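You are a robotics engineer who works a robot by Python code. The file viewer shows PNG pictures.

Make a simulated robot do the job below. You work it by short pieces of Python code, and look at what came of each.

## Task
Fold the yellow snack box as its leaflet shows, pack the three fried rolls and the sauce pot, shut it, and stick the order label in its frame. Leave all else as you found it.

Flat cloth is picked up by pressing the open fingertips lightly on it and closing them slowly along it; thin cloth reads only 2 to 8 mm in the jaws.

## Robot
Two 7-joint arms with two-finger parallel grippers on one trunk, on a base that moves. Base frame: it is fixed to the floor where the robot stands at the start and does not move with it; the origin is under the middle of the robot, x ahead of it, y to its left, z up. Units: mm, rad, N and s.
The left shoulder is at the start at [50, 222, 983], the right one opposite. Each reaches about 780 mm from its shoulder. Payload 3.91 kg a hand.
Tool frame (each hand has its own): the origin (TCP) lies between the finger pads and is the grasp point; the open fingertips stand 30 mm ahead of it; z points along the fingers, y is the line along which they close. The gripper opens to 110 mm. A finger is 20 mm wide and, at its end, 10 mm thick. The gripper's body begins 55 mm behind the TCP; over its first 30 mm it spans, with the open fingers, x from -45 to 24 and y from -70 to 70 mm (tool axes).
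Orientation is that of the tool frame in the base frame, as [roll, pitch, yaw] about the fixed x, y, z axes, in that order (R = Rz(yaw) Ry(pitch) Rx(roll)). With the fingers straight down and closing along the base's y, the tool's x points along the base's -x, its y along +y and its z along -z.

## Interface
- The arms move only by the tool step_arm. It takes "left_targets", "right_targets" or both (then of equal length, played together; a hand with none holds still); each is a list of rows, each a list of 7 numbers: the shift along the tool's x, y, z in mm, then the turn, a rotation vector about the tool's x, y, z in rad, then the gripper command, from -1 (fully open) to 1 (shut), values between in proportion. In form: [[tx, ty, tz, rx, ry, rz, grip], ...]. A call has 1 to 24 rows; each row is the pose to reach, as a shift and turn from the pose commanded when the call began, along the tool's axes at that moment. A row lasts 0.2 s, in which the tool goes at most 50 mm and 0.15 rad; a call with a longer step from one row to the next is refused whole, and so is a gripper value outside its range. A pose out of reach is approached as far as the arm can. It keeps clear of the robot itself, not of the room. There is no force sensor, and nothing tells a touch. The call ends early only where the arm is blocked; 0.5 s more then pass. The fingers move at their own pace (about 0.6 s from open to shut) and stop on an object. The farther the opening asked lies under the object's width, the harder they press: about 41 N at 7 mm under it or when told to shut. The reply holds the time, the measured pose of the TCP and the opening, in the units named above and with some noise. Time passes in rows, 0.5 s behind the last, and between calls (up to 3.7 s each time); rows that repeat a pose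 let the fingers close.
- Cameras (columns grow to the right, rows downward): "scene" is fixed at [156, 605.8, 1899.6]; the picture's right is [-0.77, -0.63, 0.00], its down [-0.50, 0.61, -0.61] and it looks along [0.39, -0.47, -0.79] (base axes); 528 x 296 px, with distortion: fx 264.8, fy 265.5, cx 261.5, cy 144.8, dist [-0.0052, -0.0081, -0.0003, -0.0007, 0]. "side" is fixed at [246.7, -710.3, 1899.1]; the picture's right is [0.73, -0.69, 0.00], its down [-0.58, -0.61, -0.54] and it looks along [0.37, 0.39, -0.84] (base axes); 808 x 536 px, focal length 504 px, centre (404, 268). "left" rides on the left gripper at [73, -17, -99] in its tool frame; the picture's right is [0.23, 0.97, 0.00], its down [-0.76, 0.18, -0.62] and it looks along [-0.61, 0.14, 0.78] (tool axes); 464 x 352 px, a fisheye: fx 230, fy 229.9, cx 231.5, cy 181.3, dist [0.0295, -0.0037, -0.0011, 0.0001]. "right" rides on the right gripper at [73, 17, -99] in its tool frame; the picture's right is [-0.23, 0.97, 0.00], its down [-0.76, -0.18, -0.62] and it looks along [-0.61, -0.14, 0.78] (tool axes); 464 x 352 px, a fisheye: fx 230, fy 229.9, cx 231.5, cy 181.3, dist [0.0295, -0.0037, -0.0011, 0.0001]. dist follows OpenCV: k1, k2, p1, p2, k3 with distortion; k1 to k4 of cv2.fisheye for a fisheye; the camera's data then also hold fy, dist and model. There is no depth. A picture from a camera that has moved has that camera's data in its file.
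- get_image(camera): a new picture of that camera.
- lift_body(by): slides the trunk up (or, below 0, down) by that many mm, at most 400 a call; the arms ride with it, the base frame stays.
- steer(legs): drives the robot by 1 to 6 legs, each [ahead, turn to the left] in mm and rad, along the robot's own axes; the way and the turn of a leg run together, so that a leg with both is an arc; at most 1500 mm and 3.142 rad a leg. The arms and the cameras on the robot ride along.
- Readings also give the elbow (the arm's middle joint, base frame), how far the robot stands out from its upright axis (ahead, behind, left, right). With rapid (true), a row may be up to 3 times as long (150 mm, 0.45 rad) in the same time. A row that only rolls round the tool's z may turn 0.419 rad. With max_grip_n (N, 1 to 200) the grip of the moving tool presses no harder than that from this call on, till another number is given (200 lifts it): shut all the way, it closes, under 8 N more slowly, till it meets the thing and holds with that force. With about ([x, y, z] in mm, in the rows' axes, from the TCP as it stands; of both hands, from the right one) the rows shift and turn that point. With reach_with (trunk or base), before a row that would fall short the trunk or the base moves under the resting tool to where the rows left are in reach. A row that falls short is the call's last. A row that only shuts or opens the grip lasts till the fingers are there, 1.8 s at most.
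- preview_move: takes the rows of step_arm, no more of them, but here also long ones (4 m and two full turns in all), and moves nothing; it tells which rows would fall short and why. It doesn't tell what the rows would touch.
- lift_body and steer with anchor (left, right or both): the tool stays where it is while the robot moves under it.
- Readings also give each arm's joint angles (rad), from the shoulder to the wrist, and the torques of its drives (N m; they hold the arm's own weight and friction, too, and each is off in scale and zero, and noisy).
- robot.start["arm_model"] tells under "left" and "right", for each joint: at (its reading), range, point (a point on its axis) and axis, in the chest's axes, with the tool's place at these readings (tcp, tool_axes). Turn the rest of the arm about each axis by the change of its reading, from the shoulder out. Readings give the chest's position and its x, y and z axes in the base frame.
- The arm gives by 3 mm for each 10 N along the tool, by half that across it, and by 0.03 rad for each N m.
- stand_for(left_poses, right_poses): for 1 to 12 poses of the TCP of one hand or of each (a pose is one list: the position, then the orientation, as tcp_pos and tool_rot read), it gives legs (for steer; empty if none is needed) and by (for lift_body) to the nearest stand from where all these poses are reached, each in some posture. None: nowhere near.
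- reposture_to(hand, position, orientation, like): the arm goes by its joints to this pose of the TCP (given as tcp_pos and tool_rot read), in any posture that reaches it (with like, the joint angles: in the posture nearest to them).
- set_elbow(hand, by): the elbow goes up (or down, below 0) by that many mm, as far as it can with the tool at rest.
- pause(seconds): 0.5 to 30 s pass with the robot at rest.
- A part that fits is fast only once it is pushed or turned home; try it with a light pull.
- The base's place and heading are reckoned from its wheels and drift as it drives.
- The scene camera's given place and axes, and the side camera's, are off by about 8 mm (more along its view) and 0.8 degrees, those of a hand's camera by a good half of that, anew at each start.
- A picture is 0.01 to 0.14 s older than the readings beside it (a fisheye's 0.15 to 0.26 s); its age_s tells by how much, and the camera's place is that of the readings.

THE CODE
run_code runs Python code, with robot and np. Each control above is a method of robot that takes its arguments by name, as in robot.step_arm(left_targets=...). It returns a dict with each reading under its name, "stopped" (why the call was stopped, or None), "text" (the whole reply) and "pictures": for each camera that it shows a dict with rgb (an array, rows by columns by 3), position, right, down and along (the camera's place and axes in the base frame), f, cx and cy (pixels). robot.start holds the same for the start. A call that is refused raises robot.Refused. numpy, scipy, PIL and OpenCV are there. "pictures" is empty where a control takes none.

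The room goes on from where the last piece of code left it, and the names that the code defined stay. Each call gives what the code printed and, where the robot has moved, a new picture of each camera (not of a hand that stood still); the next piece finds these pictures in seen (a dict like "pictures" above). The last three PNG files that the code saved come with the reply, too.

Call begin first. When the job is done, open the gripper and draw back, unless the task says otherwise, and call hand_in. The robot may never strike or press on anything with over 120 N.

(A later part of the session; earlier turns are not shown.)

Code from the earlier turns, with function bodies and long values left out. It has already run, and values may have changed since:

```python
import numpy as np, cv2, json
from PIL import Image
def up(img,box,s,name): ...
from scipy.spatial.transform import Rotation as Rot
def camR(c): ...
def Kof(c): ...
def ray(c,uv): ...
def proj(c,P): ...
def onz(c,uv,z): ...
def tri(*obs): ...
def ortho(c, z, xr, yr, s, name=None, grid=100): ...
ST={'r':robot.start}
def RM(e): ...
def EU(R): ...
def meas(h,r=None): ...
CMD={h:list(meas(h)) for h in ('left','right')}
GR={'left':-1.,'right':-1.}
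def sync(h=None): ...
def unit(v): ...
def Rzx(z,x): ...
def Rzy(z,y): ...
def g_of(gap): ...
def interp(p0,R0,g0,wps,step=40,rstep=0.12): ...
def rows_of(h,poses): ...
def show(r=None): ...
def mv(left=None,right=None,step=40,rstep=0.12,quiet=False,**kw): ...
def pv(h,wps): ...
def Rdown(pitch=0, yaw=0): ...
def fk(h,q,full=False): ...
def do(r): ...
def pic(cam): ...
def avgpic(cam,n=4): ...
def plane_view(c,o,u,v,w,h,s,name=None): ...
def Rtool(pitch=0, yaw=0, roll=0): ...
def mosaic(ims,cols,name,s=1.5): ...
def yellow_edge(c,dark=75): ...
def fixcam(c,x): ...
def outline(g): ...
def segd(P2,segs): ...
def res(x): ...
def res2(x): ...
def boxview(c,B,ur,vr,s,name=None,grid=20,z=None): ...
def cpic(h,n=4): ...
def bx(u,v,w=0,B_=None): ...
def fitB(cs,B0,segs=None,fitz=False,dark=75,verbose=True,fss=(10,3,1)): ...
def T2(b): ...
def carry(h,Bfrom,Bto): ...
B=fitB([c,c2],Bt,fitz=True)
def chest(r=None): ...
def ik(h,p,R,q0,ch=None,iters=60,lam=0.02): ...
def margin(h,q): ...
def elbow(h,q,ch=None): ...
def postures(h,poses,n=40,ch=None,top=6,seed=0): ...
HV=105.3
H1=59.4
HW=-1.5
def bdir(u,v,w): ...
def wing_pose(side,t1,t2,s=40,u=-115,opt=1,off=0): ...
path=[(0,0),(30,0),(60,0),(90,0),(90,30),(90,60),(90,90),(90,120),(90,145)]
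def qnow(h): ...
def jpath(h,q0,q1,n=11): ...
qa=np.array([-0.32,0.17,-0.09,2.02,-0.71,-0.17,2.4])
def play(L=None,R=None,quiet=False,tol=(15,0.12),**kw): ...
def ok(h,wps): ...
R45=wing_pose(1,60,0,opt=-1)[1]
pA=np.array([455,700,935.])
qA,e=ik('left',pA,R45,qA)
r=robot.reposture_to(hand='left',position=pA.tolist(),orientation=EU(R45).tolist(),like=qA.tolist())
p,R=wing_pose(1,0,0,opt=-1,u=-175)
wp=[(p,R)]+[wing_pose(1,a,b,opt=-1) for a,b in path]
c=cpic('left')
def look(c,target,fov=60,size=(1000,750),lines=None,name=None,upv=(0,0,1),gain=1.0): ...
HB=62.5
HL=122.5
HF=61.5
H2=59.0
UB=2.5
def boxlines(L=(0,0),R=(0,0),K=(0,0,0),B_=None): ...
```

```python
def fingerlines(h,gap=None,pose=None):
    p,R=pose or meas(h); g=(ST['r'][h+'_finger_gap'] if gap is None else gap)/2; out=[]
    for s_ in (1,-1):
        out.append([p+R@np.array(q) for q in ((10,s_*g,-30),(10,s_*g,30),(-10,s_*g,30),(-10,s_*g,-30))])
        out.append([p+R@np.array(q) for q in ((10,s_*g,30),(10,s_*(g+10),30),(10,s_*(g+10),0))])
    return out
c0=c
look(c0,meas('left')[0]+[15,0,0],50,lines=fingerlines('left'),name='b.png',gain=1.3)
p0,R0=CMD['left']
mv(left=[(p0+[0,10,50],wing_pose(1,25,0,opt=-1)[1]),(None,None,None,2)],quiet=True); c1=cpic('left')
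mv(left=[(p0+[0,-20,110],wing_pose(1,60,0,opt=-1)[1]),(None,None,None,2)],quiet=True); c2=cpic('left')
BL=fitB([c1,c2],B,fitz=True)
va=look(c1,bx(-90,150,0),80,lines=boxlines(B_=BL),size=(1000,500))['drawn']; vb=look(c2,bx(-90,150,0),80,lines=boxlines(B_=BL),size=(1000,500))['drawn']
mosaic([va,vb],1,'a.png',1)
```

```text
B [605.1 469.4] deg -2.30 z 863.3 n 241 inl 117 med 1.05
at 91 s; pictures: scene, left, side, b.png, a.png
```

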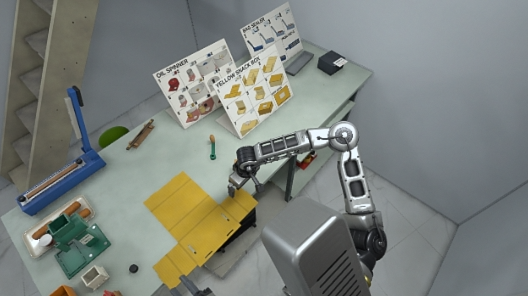

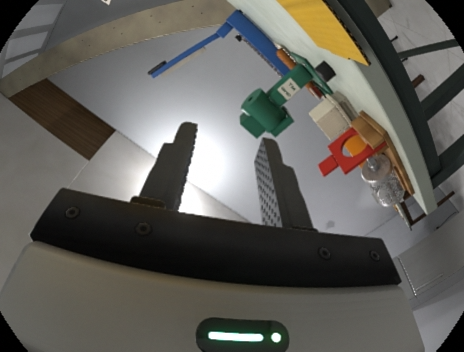

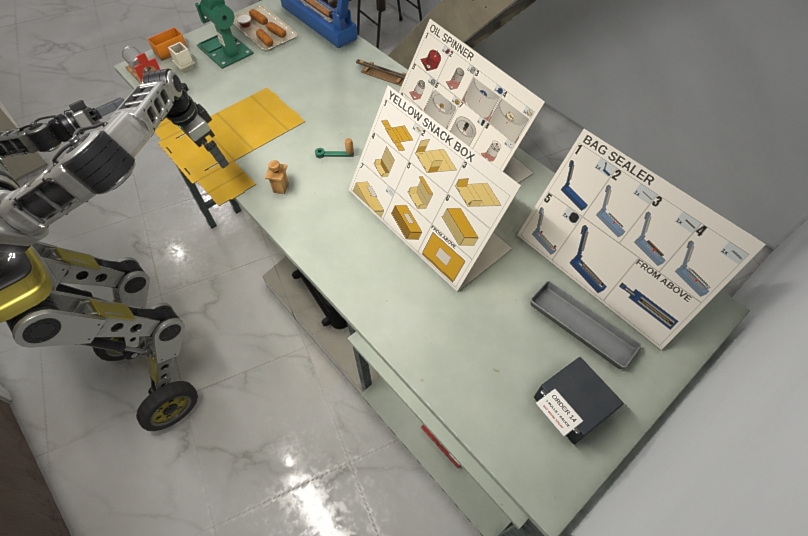

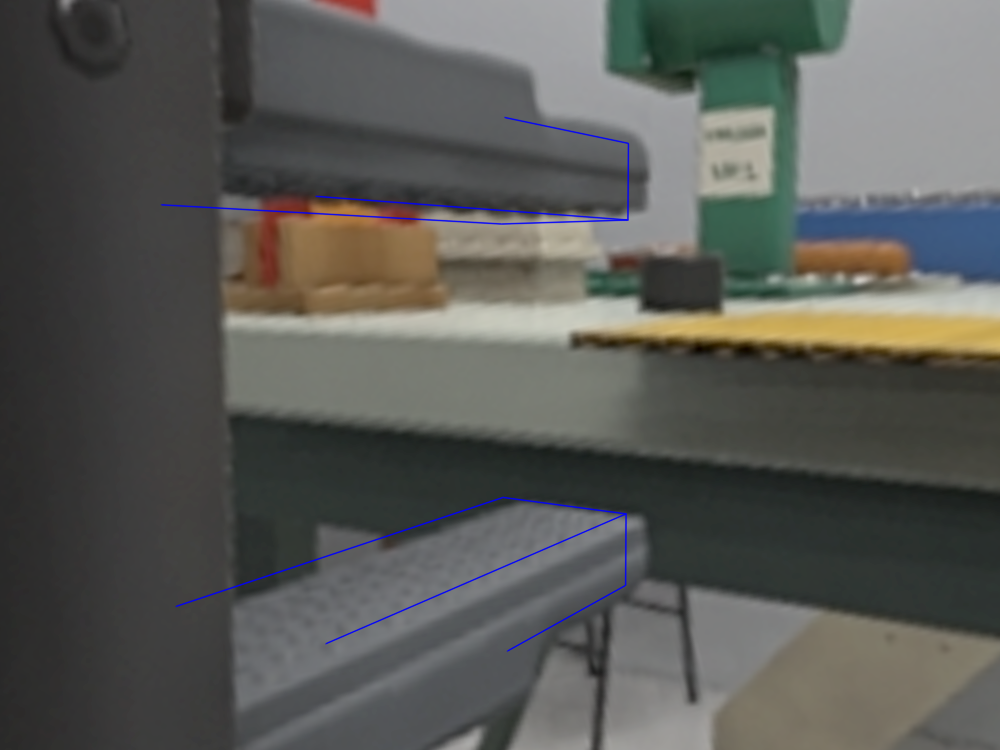

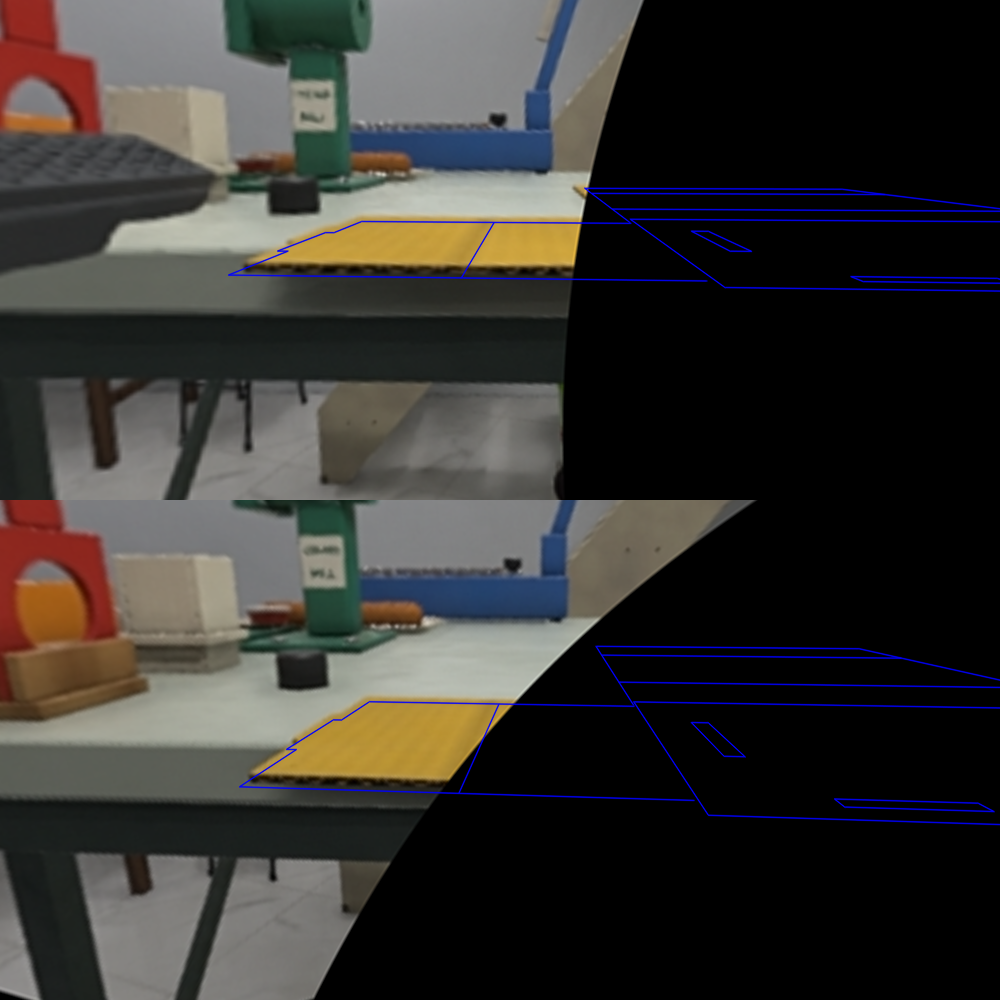

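```python
v0=look(c0,bx(-116,170,0),80); v1=look(c1,bx(-90,150,0),80,size=(1000,500)); v2=look(c2,bx(-90,150,0),80,size=(1000,500))
pc,e=tri((v0,(342,364)),(v1,(243,264)),(v2,(249,276))); print(pc,e,'model',bx(-116.5,223.7,0))
pb,e=tri((v0,(432,350)),(v1,(360,217)),(v2,(368,198))); print(pb,e,'model',bx(0,223.7,0))
print(c0['position'],c1['position'],c2['position'])
for v,uv in ((v0,(342,364)),(v1,(243,264)),(v2,(249,276))):
    d=ray(v,uv)[0]; print(v['position']+d*(bx(-116.5,223.7)[0]-v['position'][0])/d[0])
```

```text
[498.  693.2 864.8] [1.8, 0.6, 1.3] model [511.6 704.3 862. ]
[570.2 684.6 868.8] [6.2, 2.4, 4.4] model [628.  700.3 862. ]
[351.9 615.8 875. ] [351.9 626.3 892.5] [351.  621.2 914.6]
[511.6 698.2 864.3]
[511.6 700.  861.8]
[511.6 701.5 860. ]
at 91 s; pictures: none, as the robot has not moved
```

```python
def tip_pose(tip,R,d=31): return np.array(tip)-d*R[:,2],R
for yaw,pit in ((30,15),(45,20),(60,25),(80,25)):
    w=tip_pose(bx(-35,-10,0),Rtool(pit,yaw))
    q,e=ik('right',*w,qnow('right')); print(yaw,pit,np.round(q,2).tolist(),e,elbow('right',q)); pv('right',[(w[0]+[0,0,40],w[1]),w])
```

```text
30 15 [1.83, 0.13, -2.15, 1.39, -1.36, 0.89, -2.48] 6.552532301933138e-07 [ 396.9  218.  1198.8]
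every row is in reach
45 20 [1.8, 0.23, -2.12, 1.47, -1.42, 0.79, -2.74] 5.655335519193676e-07 [ 394.9  190.4 1190.2]
every row is in reach
60 25 [1.6, 0.37, -1.86, 1.48, -1.53, 0.87, -3.0] 0.09368971706215412 [ 390.3  150.7 1137.4]
right hand would fall short: row 1, 2 (row 1: joint 7 at its end (1 is at the shoulder); short by 12.0 mm and 0.07 rad; another posture of the arm reaches the last pose; with reach_with the robot looks for a place from which the rows are in reach)
80 25 [1.36, 0.37, -1.47, 1.33, -1.57, 1.15, -3.0] 0.6321213250511599 [ 385.1  153.4 1074.8]
right hand would fall short: row 1, 2 (row 1: joint 7 at its end (1 is at the shoulder); short by 69.0 mm and 0.489 rad; another posture of the arm reaches the last pose; with reach_with the robot looks for a place from which the rows are in reach)
at 91 s; pictures: scene, side
```

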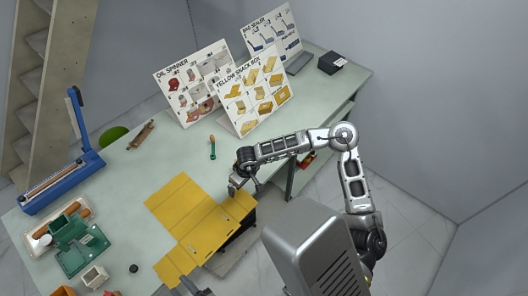

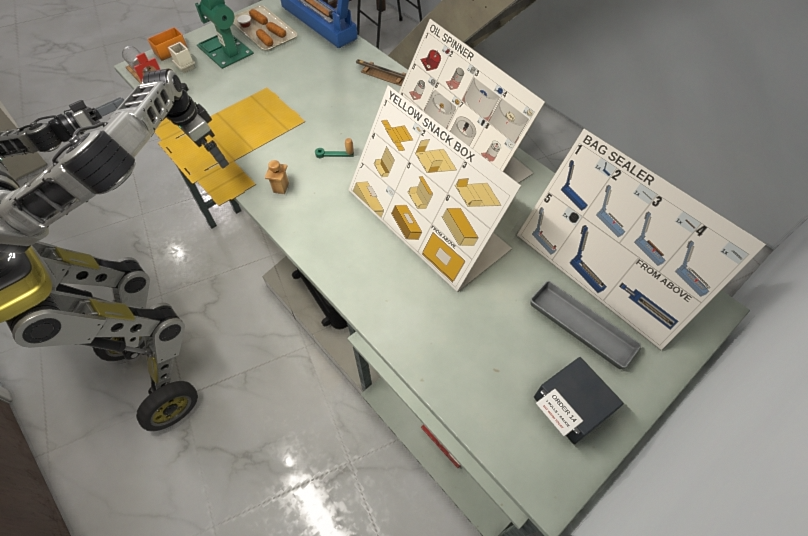

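```python
mv(left=[(p0,R0)],quiet=True)
Rh=Rtool(20,43)
mv(right=[tip_pose(bx(-30,-20,70),Rh)+(g_of(50),),tip_pose(bx(-30,-20,12),Rh)],quiet=True)
for w in (8,5,2,0):
    r=mv(right=[tip_pose(bx(-30,-20,w),Rh)+(None,2)],quiet=True); print(w,meas('right')[0]-CMD['right'][0],r['right_joint torques'])
c=cpic('right'); BR=fitB([c],B,fitz=True)
look(c,bx(-70,120,20),90,lines=boxlines(B_=BR)+fingerlines('left'),name='a.png');
```

```text
8 [ 0.3 -1.9  0.6] [14.38, 0.09, 4.83, -2.05, -0.24, -0.48, -0.04]
5 [ 0.2 -1.6 -0.7] [14.39, -0.34, 4.89, -2.4, -0.25, -0.45, -0.06]
2 [-1.1 -1.7  2. ] [12.08, 0.43, 4.05, -1.95, -0.22, -0.49, -0.02]
0 [-1.1 -1.7  3.9] [10.39, -1.33, 3.59, -1.16, -0.05, -0.55, -0.01]
B [620.3 477.5] deg -1.95 z 861.1 n 419 inl 394 med 0.26
at 98 s; pictures: scene, right, left, side, a.png
```

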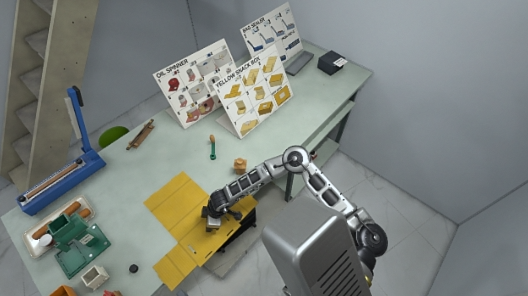

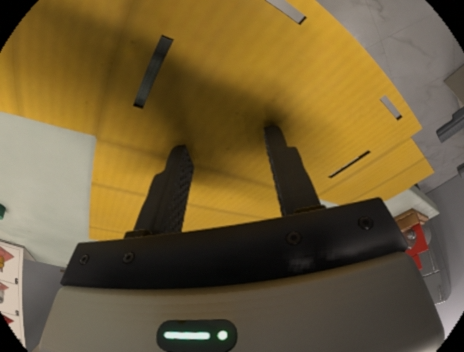

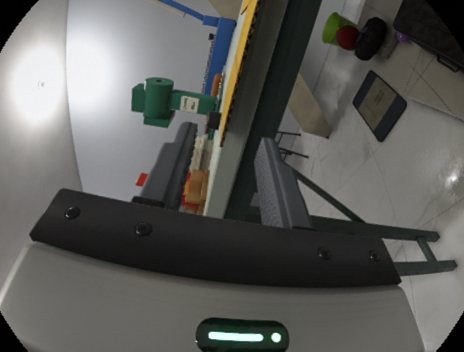

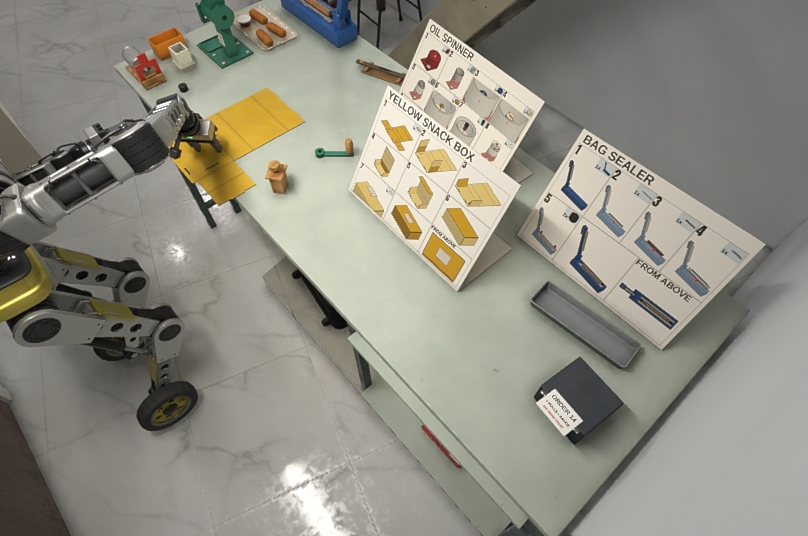

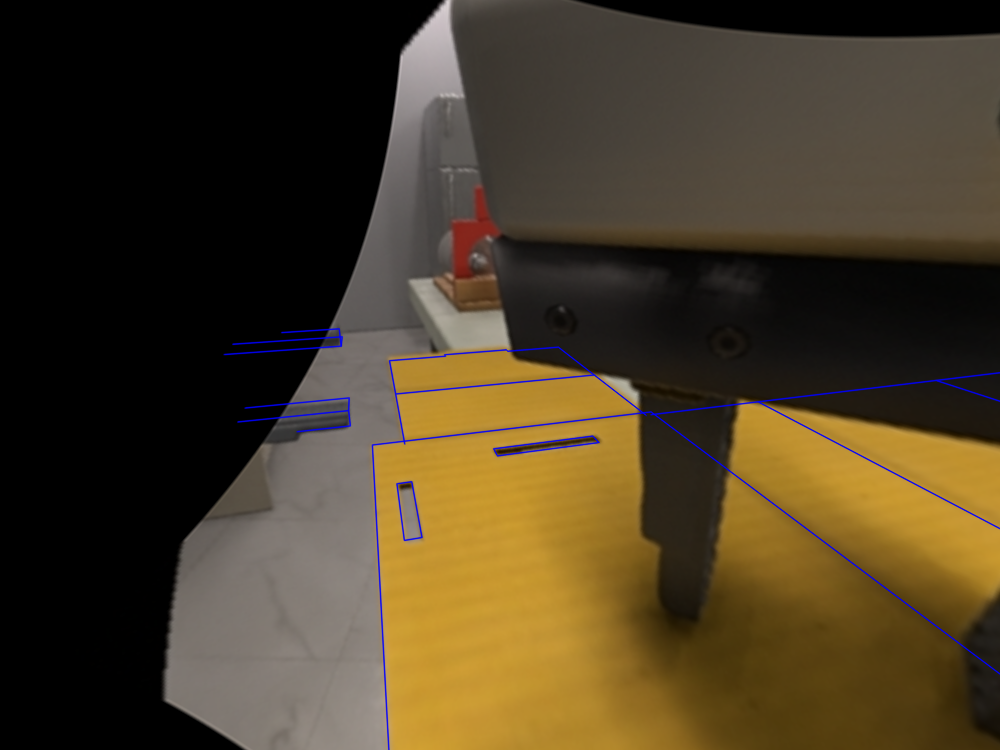

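```python
B=np.array([620.3,477.2,np.radians(-1.95),861.8])
WP=lambda a,b,**k: wing_pose(1,a,b,opt=-1,**{'u':-119,**k})
mv(left=[WP(0,0,u=-160)+(g_of(30),),WP(0,0),(None,None,None,2)],step=15,quiet=True)
r=mv(left=[(None,None,g_of(12)),(None,None,None,2)],quiet=True)
r=mv(left=[(None,None,1.0),(None,None,None,4)],max_grip_n=8)
ca=cpic('left')
r=mv(left=[WP(a,0) for a in np.arange(3,36,4)],quiet=False); print(r['left_joint torques'])
c=cpic('right'); c2=cpic('left')
mosaic([look(c,bx(-100,150,30),70,size=(700,600),lines=boxlines(L=(35,0)))['drawn'],look(c2,bx(-116,170,40),70,size=(700,600),lines=boxlines(L=(35,0)))['drawn']],2,'a.png',1)
```

```text
left [507.6 686.2 862.1] err [-0.7  0.4  1.8] rot err 0.004 gap 2.5 q [-0.33, 0.21, -0.12, 2.03, -0.87, -0.2, 2.6] elb [37.6, 747.5, 852.6]
right [580.7 449.2 895. ] err [-1.1 -1.3  3.9] rot err 0.006 gap 49.9 q [1.81, 0.26, -2.12, 1.48, -1.42, 0.79, -2.72] elb [391.4, 181.4, 1192.8]
t 102.2 base [61.0, 465.4, -0.005] chest [58.6, 466.5, 1132.7] stopped None
left [507.7 667.3 916.6] err [-0.  -0.6 -0.7] rot err 0.005 gap 2.5 q [-0.2, 0.51, -0.36, 2.2, -0.84, -0.6, 2.13] elb [81.4, 825.5, 870.6]
right [581.4 448.2 894.8] err [-0.4 -2.3  3.7] rot err 0.006 gap 49.9 q [1.81, 0.26, -2.12, 1.48, -1.42, 0.79, -2.72] elb [391.4, 181.4, 1192.8]
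t 104.5 base [61.0, 465.4, -0.005] chest [58.5, 466.7, 1132.7] stopped None
[2.92, 2.4, 1.37, 4.74, -0.21, 0.89, 0.33]
at 104 s; pictures: scene, left, side, a.png
```

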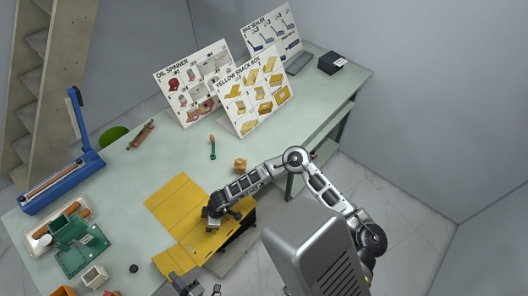

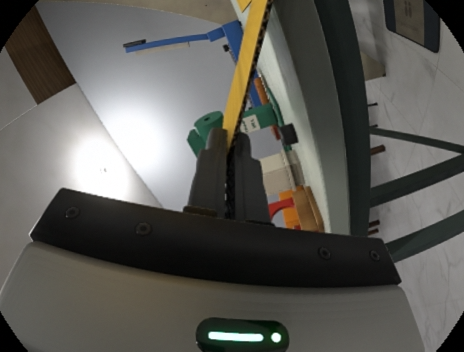

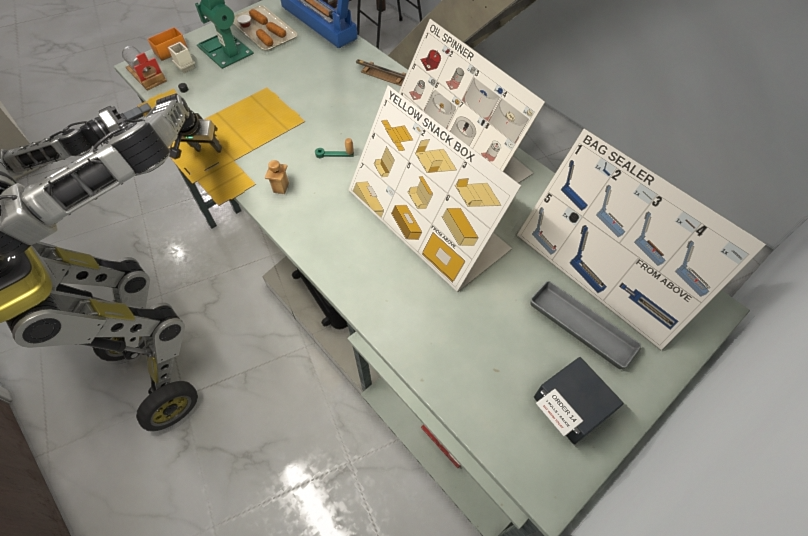

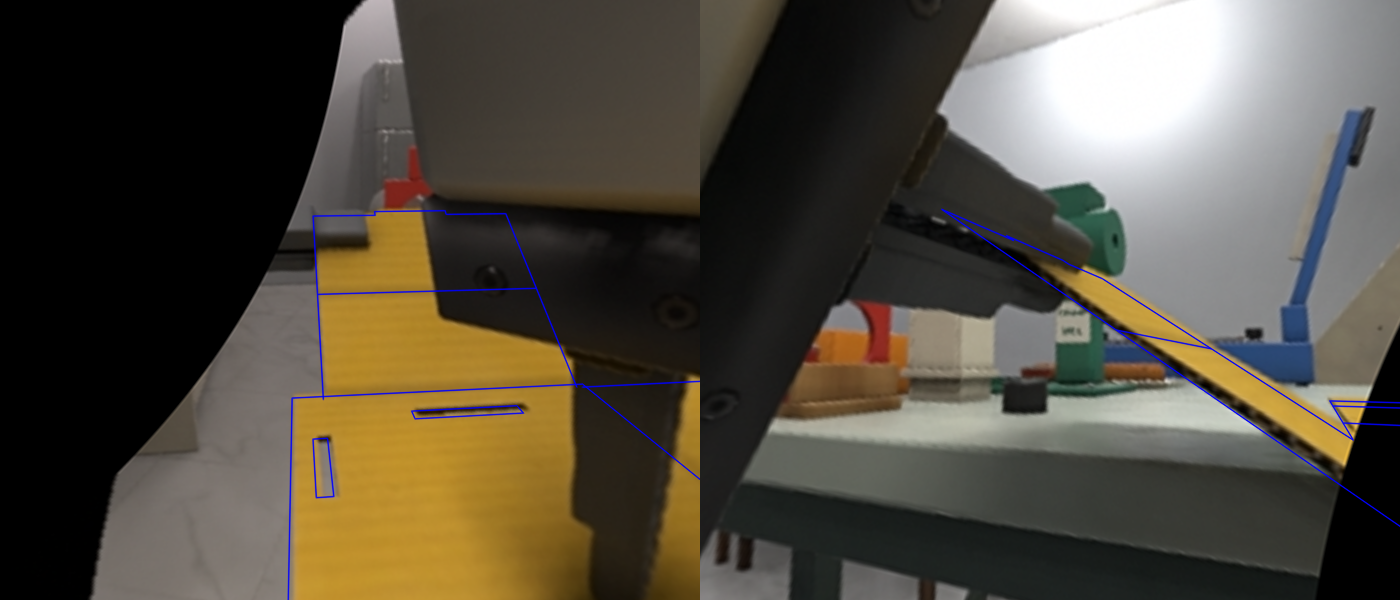

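```python
r=mv(left=[WP(a,0) for a in np.arange(40,101,5)]); print(r['left_joint torques'])
c=cpic('right'); c2=cpic('left')
ims=[look(c,bx(-100,100,50),80,size=(700,600),lines=boxlines(L=(100,0)))['drawn'],look(c2,bx(-116,100,60),70,size=(700,600),lines=boxlines(L=(100,0)))['drawn']]
r=mv(left=[(None,None,g_of(40)),(None,None,None,3)],quiet=True)
c=cpic('right'); c2=cpic('left')
ims+=[look(c,bx(-100,100,50),80,size=(700,600),lines=boxlines(L=(90,0)))['drawn'],look(c2,bx(-116,100,60),70,size=(700,600),lines=boxlines(L=(90,0)))['drawn']]
mosaic(ims,2,'a.png',1)
```

```text
left [504.7 570.2 959.5] err [0.3 1.  1.3] rot err 0.006 gap 2.5 q [0.2, 0.49, -0.87, 2.24, -0.87, -1.09, 0.98] elb [173.9, 811.1, 870.8]
right [581.2 448.3 894.8] err [-0.6 -2.2  3.7] rot err 0.007 gap 50.0 q [1.81, 0.25, -2.12, 1.48, -1.42, 0.79, -2.72] elb [394.4, 184.8, 1192.6]
t 107.5 base [61.0, 465.4, -0.005] chest [57.9, 465.7, 1133.6] stopped None
[4.56, 0.0, 2.11, 3.96, -0.52, 0.62, 0.28]
at 109 s; pictures: scene, left, side, a.png
```

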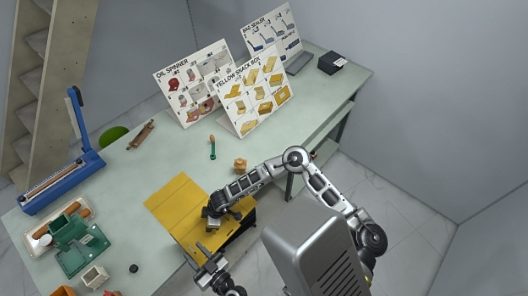

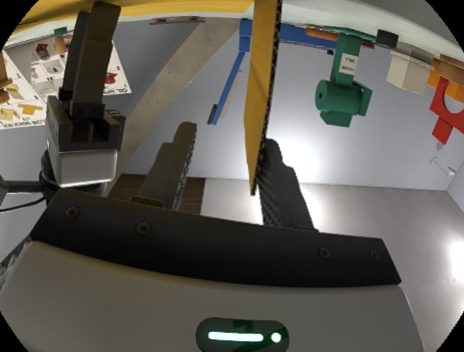

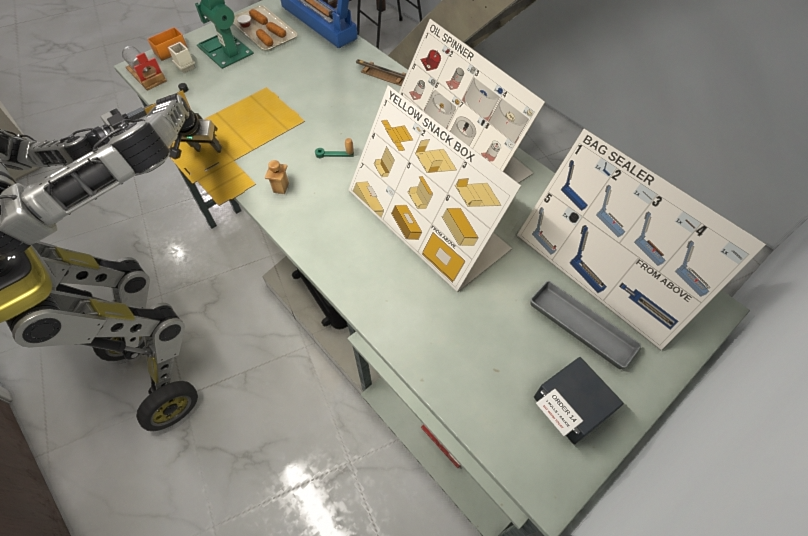

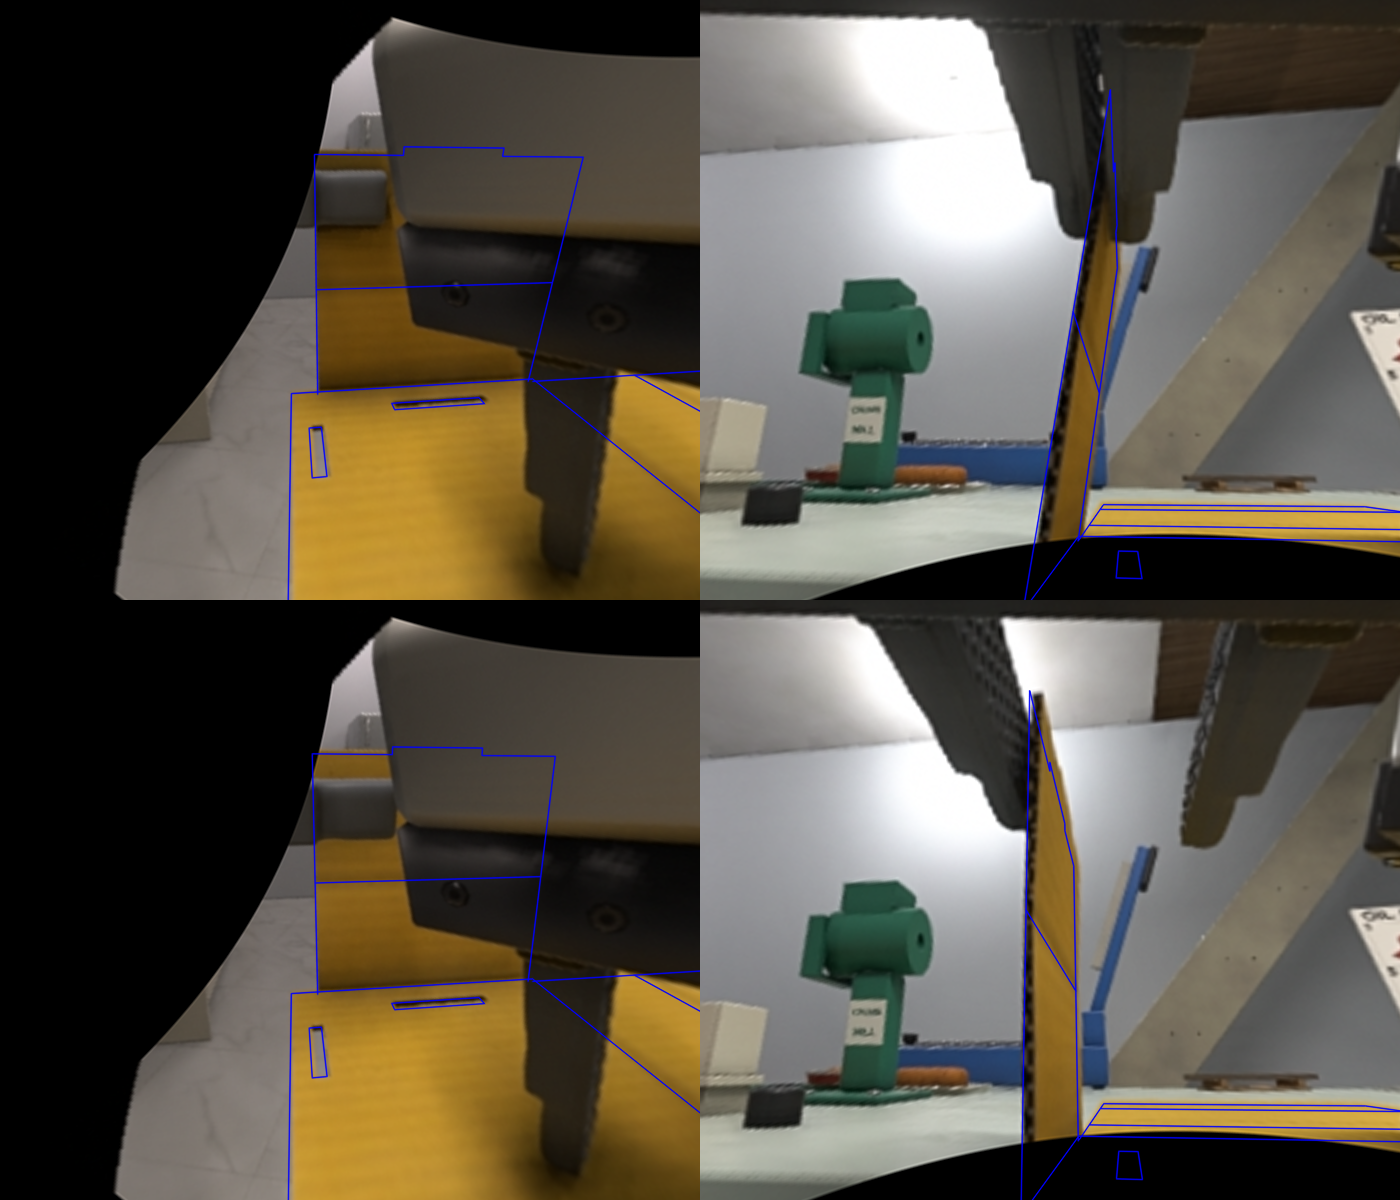

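```python
r=mv(left=[WP(a,0)+(g_of(70),) for a in np.arange(95,69,-5)]+[(None,None,None,3)],quiet=True)
c=cpic('right'); c2=cpic('left')
ims=[look(c,bx(-100,100,50),80,size=(700,600),lines=boxlines(L=(70,0)))['drawn'],look(c2,bx(-116,120,60),70,size=(700,600),lines=boxlines(L=(70,0)))['drawn']]
mosaic(ims,2,'a.png',1)
```

```text
at 111 s; pictures: scene, left, side, a.png
```

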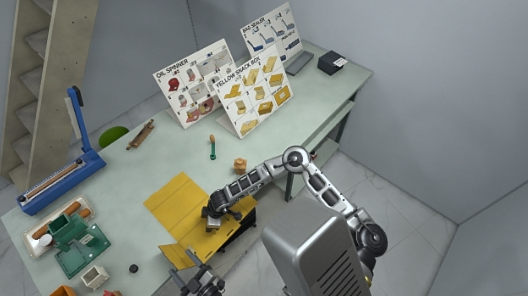

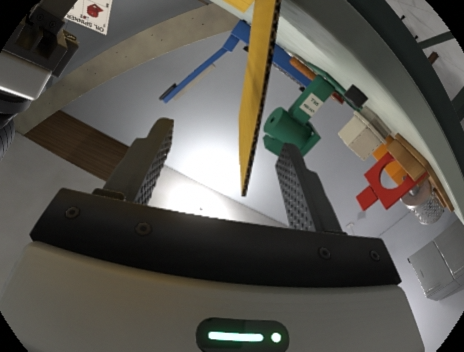

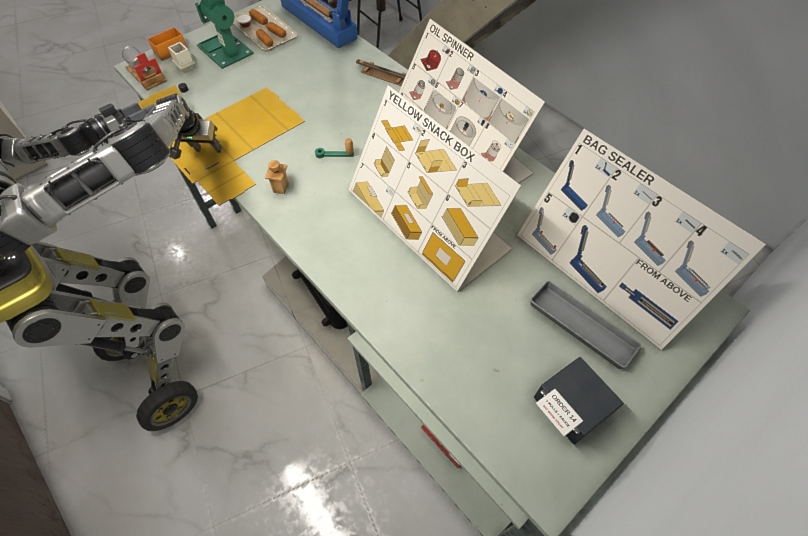

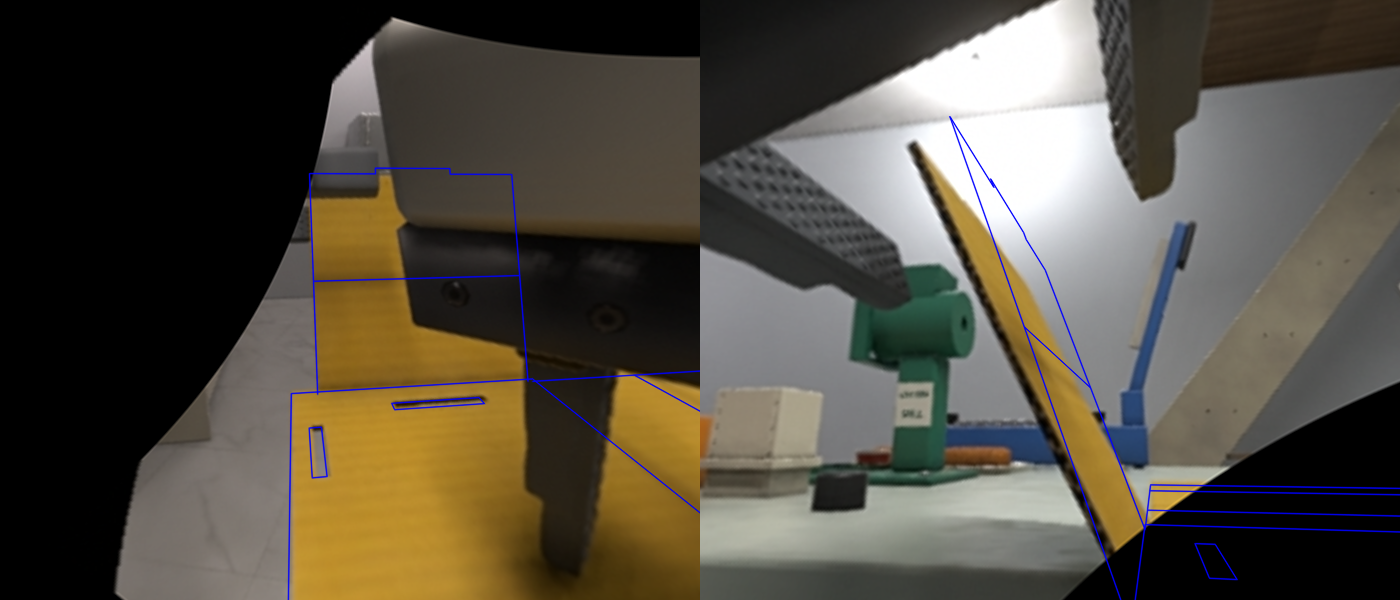

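```python
mv(right=[tip_pose(bx(-30,-20,14),Rh),tip_pose(bx(-28,-62,14),Rh)+(g_of(30),),tip_pose(bx(-28,-62,6),Rh),tip_pose(bx(-28,-62,-1),Rh)+(None,2)],step=20,quiet=True)
c=cpic('right'); BR=fitB([c],B,fitz=True)
mv(left=[WP(64,0)+(g_of(12),),(None,None,None,3)],quiet=True)
mv(left=[(None,None,1.0),(None,None,None,3)],quiet=True)
r=mv(left=[WP(a,0) for a in np.arange(68,125,4)])
c=cpic('right'); c2=cpic('left')
ims=[look(c,bx(-100,80,50),80,size=(700,600),lines=boxlines(L=(124,0)))['drawn'],look(c2,bx(-116,70,60),70,size=(700,600),lines=boxlines(L=(124,0)))['drawn']]
r=mv(left=[WP(a,0) for a in np.arange(120,91,-4)]+[(None,None,g_of(50),3)],quiet=True)
c=cpic('right'); c2=cpic('left')
ims+=[look(c,bx(-100,100,50),80,size=(700,600),lines=boxlines(L=(90,0)))['drawn'],look(c2,bx(-116,100,60),70,size=(700,600),lines=boxlines(L=(90,0)))['drawn']]
mosaic(ims,2,'a.png',1)
```

```text
B [621.3 476.3] deg -1.73 z 861.4 n 473 inl 423 med 0.18
left [502.6 531.8 943.7] err [-0.5  0.9  1. ] rot err 0.005 gap 2.5 q [0.3, 0.42, -1.03, 2.14, -0.94, -1.18, 0.64] elb [201.2, 795.1, 873.6]
right [581.9 408.2 895.5] err [-0.6 -0.8  5.6] rot err 0.006 gap 29.7 q [1.83, 0.36, -2.14, 1.54, -1.42, 0.78, -2.79] elb [383.9, 149.6, 1196.3]
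t 120.8 base [61.0, 465.4, -0.005] chest [56.8, 465.4, 1134.5] stopped None
at 123 s; pictures: scene, right, left, side, a.png
```

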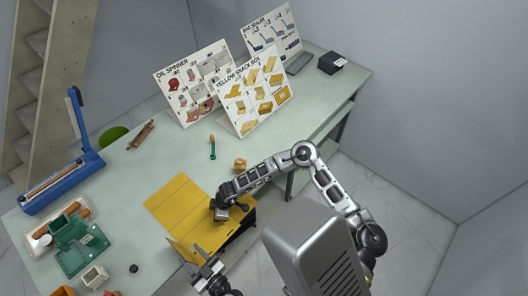

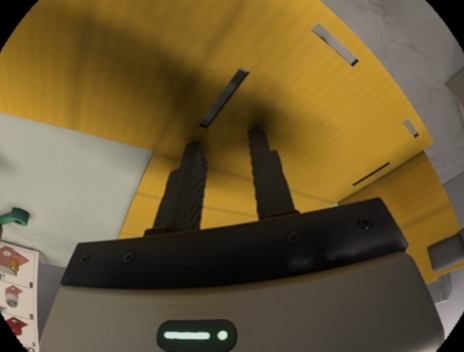

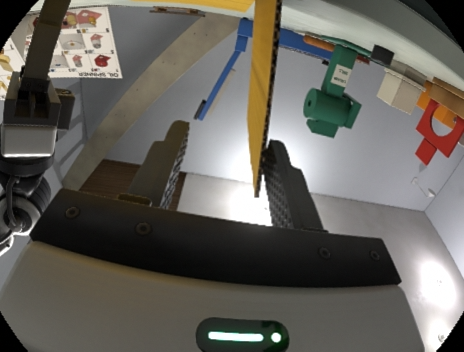

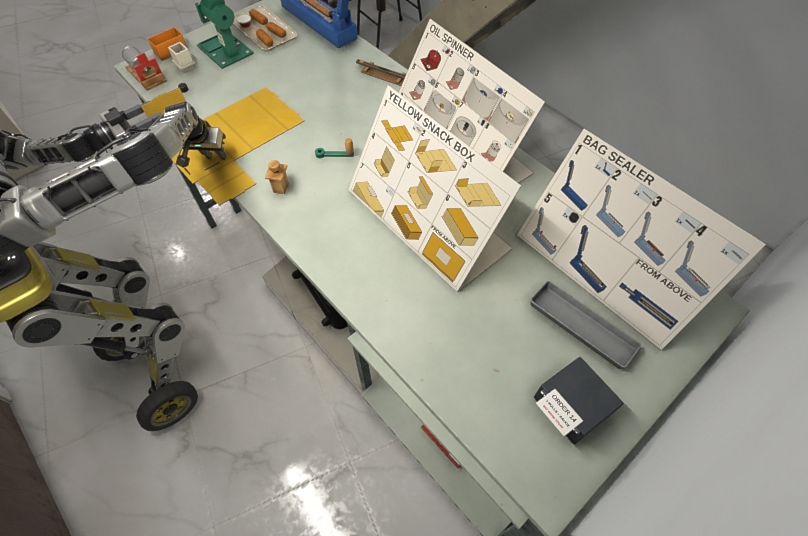

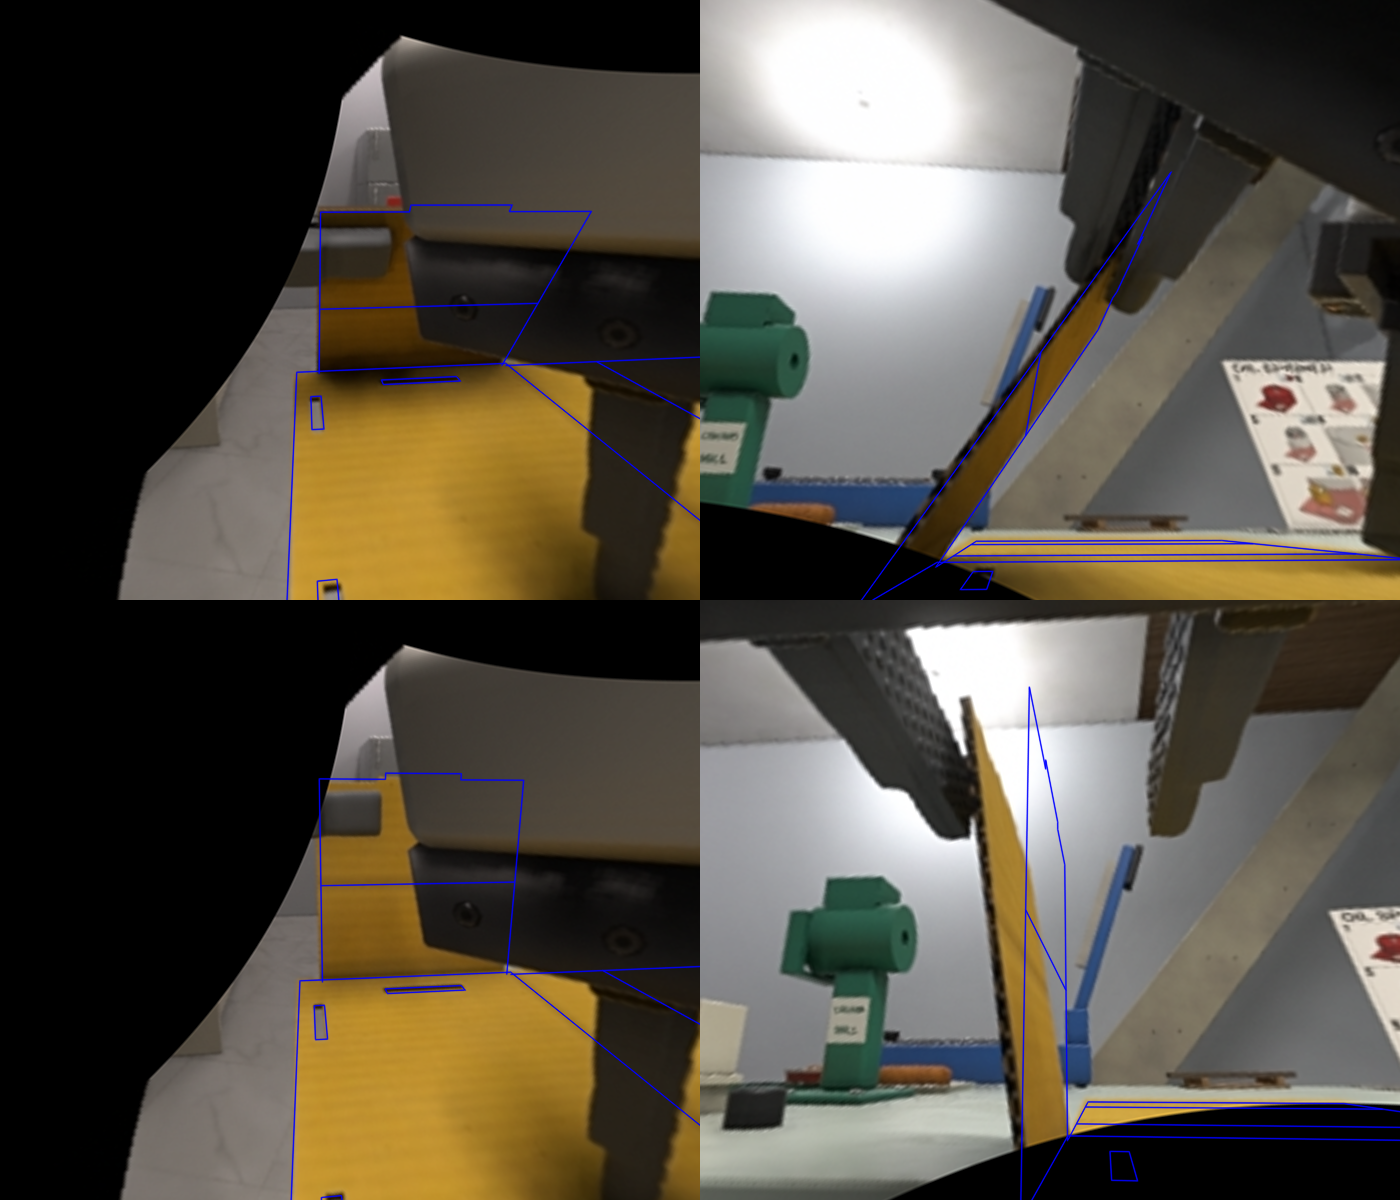

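```python
mv(left=[WP(83,0)+(g_of(12),),(None,None,None,3)],quiet=True)
mv(left=[(None,None,1.0),(None,None,None,3)],quiet=True)
r=mv(left=[WP(a,0) for a in np.arange(88,137,4)]); print(r['left_joint torques'])
c=cpic('right'); c2=cpic('left')
ims=[look(c,bx(-100,80,50),80,size=(700,600),lines=boxlines(L=(136,0)))['drawn'],look(c2,bx(-116,70,60),70,size=(700,600),lines=boxlines(L=(136,0)))['drawn']]
r=mv(left=[WP(a,0) for a in np.arange(132,87,-4)]+[(None,None,g_of(50),3)],quiet=True)
c=cpic('right'); c2=cpic('left')
ims+=[look(c,bx(-100,100,50),80,size=(700,600),lines=boxlines(L=(90,0)))['drawn'],look(c2,bx(-116,100,60),70,size=(700,600),lines=boxlines(L=(90,0)))['drawn']]
mosaic(ims,2,'a.png',1)
```

```text
left [503.  515.5 931.5] err [0.5 0.5 2.2] rot err 0.006 gap 2.9 q [0.33, 0.39, -1.1, 2.08, -0.98, -1.22, 0.47] elb [210.8, 784.8, 866.7]
right [582.2 407.8 893.5] err [-0.3 -1.2  3.6] rot err 0.005 gap 29.7 q [1.83, 0.36, -2.14, 1.54, -1.42, 0.78, -2.79] elb [383.4, 150.7, 1192.2]
t 130.2 base [61.0, 465.4, -0.005] chest [58.1, 467.0, 1132.6] stopped None
[3.96, -0.93, 1.5, 3.6, -0.21, 0.23, 0.32]
at 134 s; pictures: scene, left, side, a.png
```

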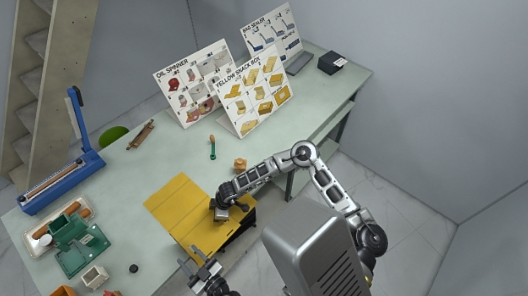

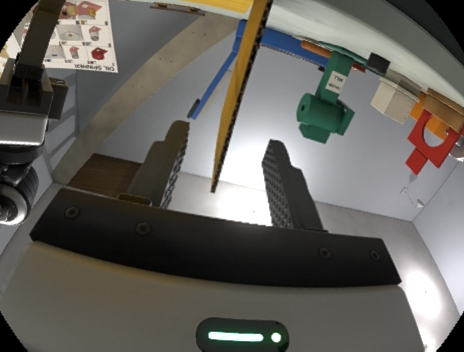

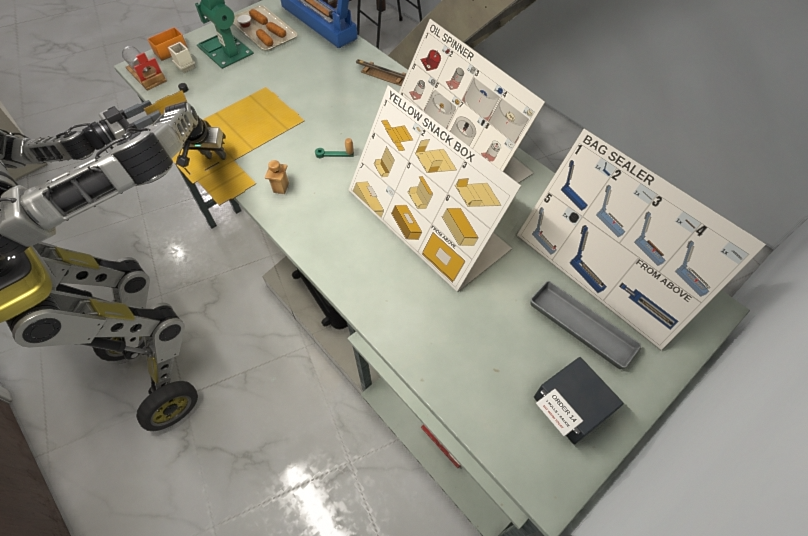

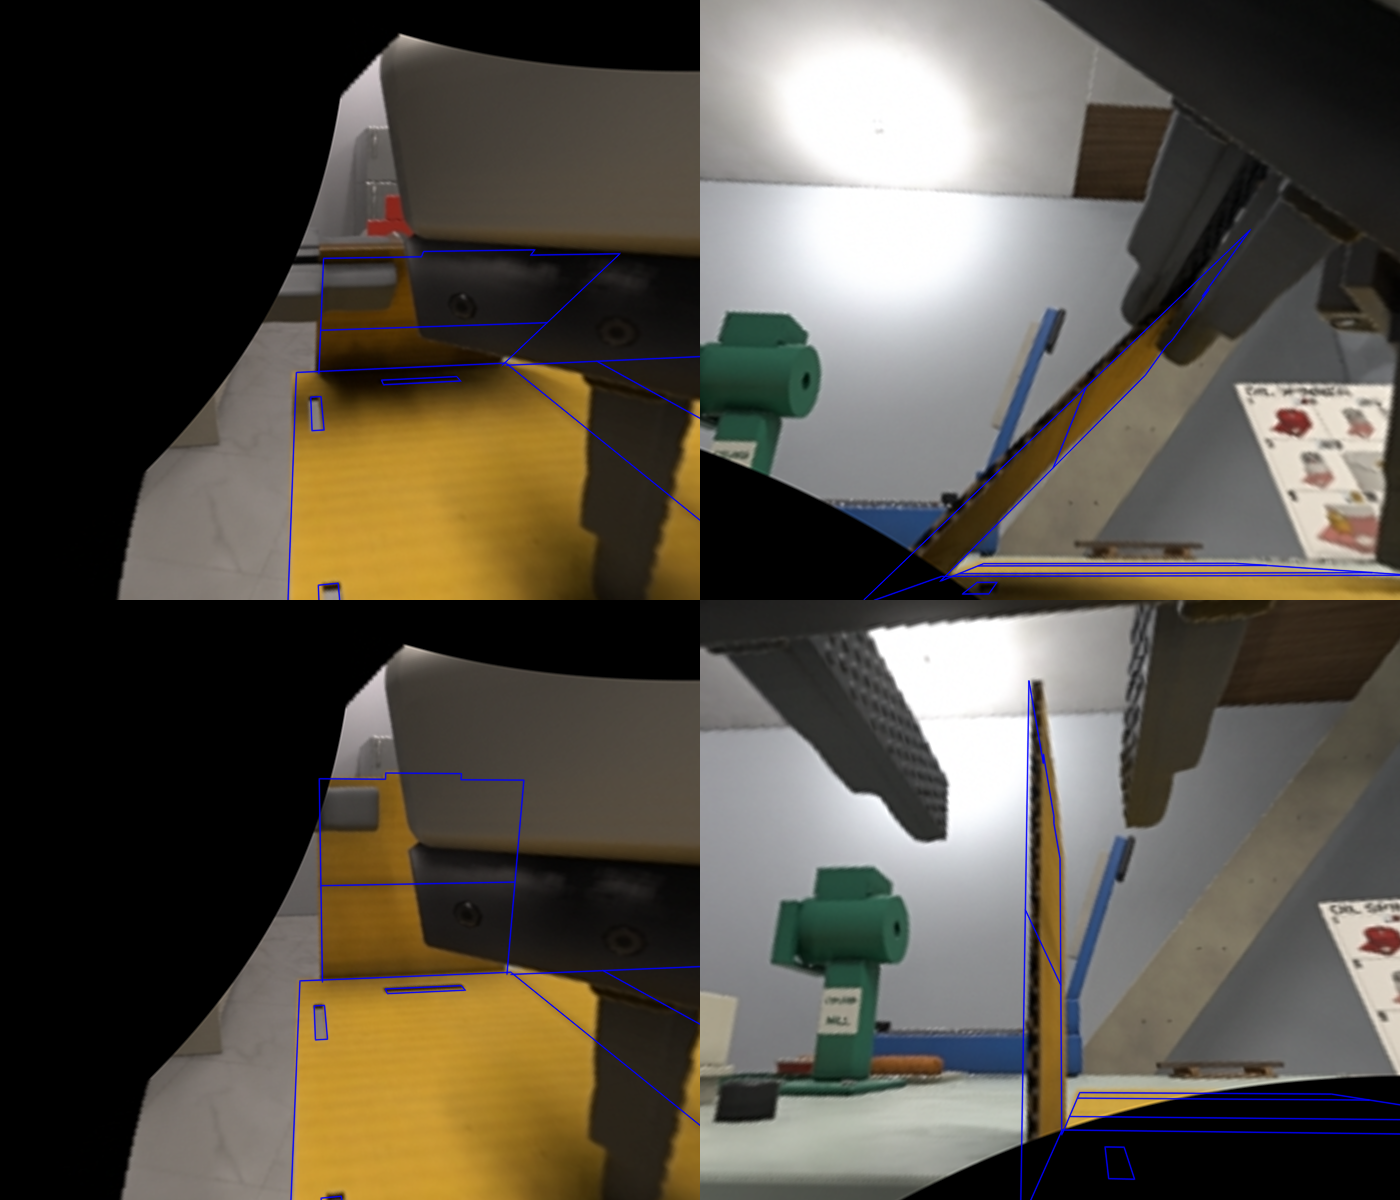

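```python
HW=0.0; B[:3]=[620.8,476.8,np.radians(-1.85)]; B[3]=861.6
WP=lambda a,b,**k: wing_pose(1,a,b,opt=-1,**{'u':-121,'off':-1.5,**k})
mv(left=[WP(90,0)+(g_of(12),),(None,None,None,3)],quiet=True)
mv(left=[(None,None,1.0),(None,None,None,3)],quiet=True)
ok('left',[WP(90,b) for b in range(10,141,10)])
r=mv(left=[WP(90,b) for b in np.arange(5,91,5)]); print(r['left_joint torques'])
c=cpic('right'); c2=cpic('left')
ims=[look(c,bx(-100,80,50),80,size=(700,600),lines=boxlines(L=(90,90)))['drawn'],look(c2,bx(-116,80,40),70,size=(700,600),lines=boxlines(L=(90,90)))['drawn']]
mosaic(ims,2,'a.png',1)
```

```text
left [502.  546.5 922.8] err [0.  0.5 0.3] rot err 0.007 gap 2.6 q [0.44, 0.56, -1.23, 2.12, -0.92, -1.29, -0.14] elb [230.8, 826.8, 899.9]
right [582.5 408.2 893.9] err [ 0.  -0.8  4. ] rot err 0.007 gap 29.7 q [1.83, 0.36, -2.14, 1.54, -1.42, 0.78, -2.79] elb [383.8, 148.6, 1192.6]
t 141.6 base [61.0, 465.4, -0.005] chest [58.6, 465.4, 1133.2] stopped None
[6.22, 0.07, 3.45, 4.52, -1.59, 0.14, 0.07]
at 142 s; pictures: scene, left, side, a.png
```

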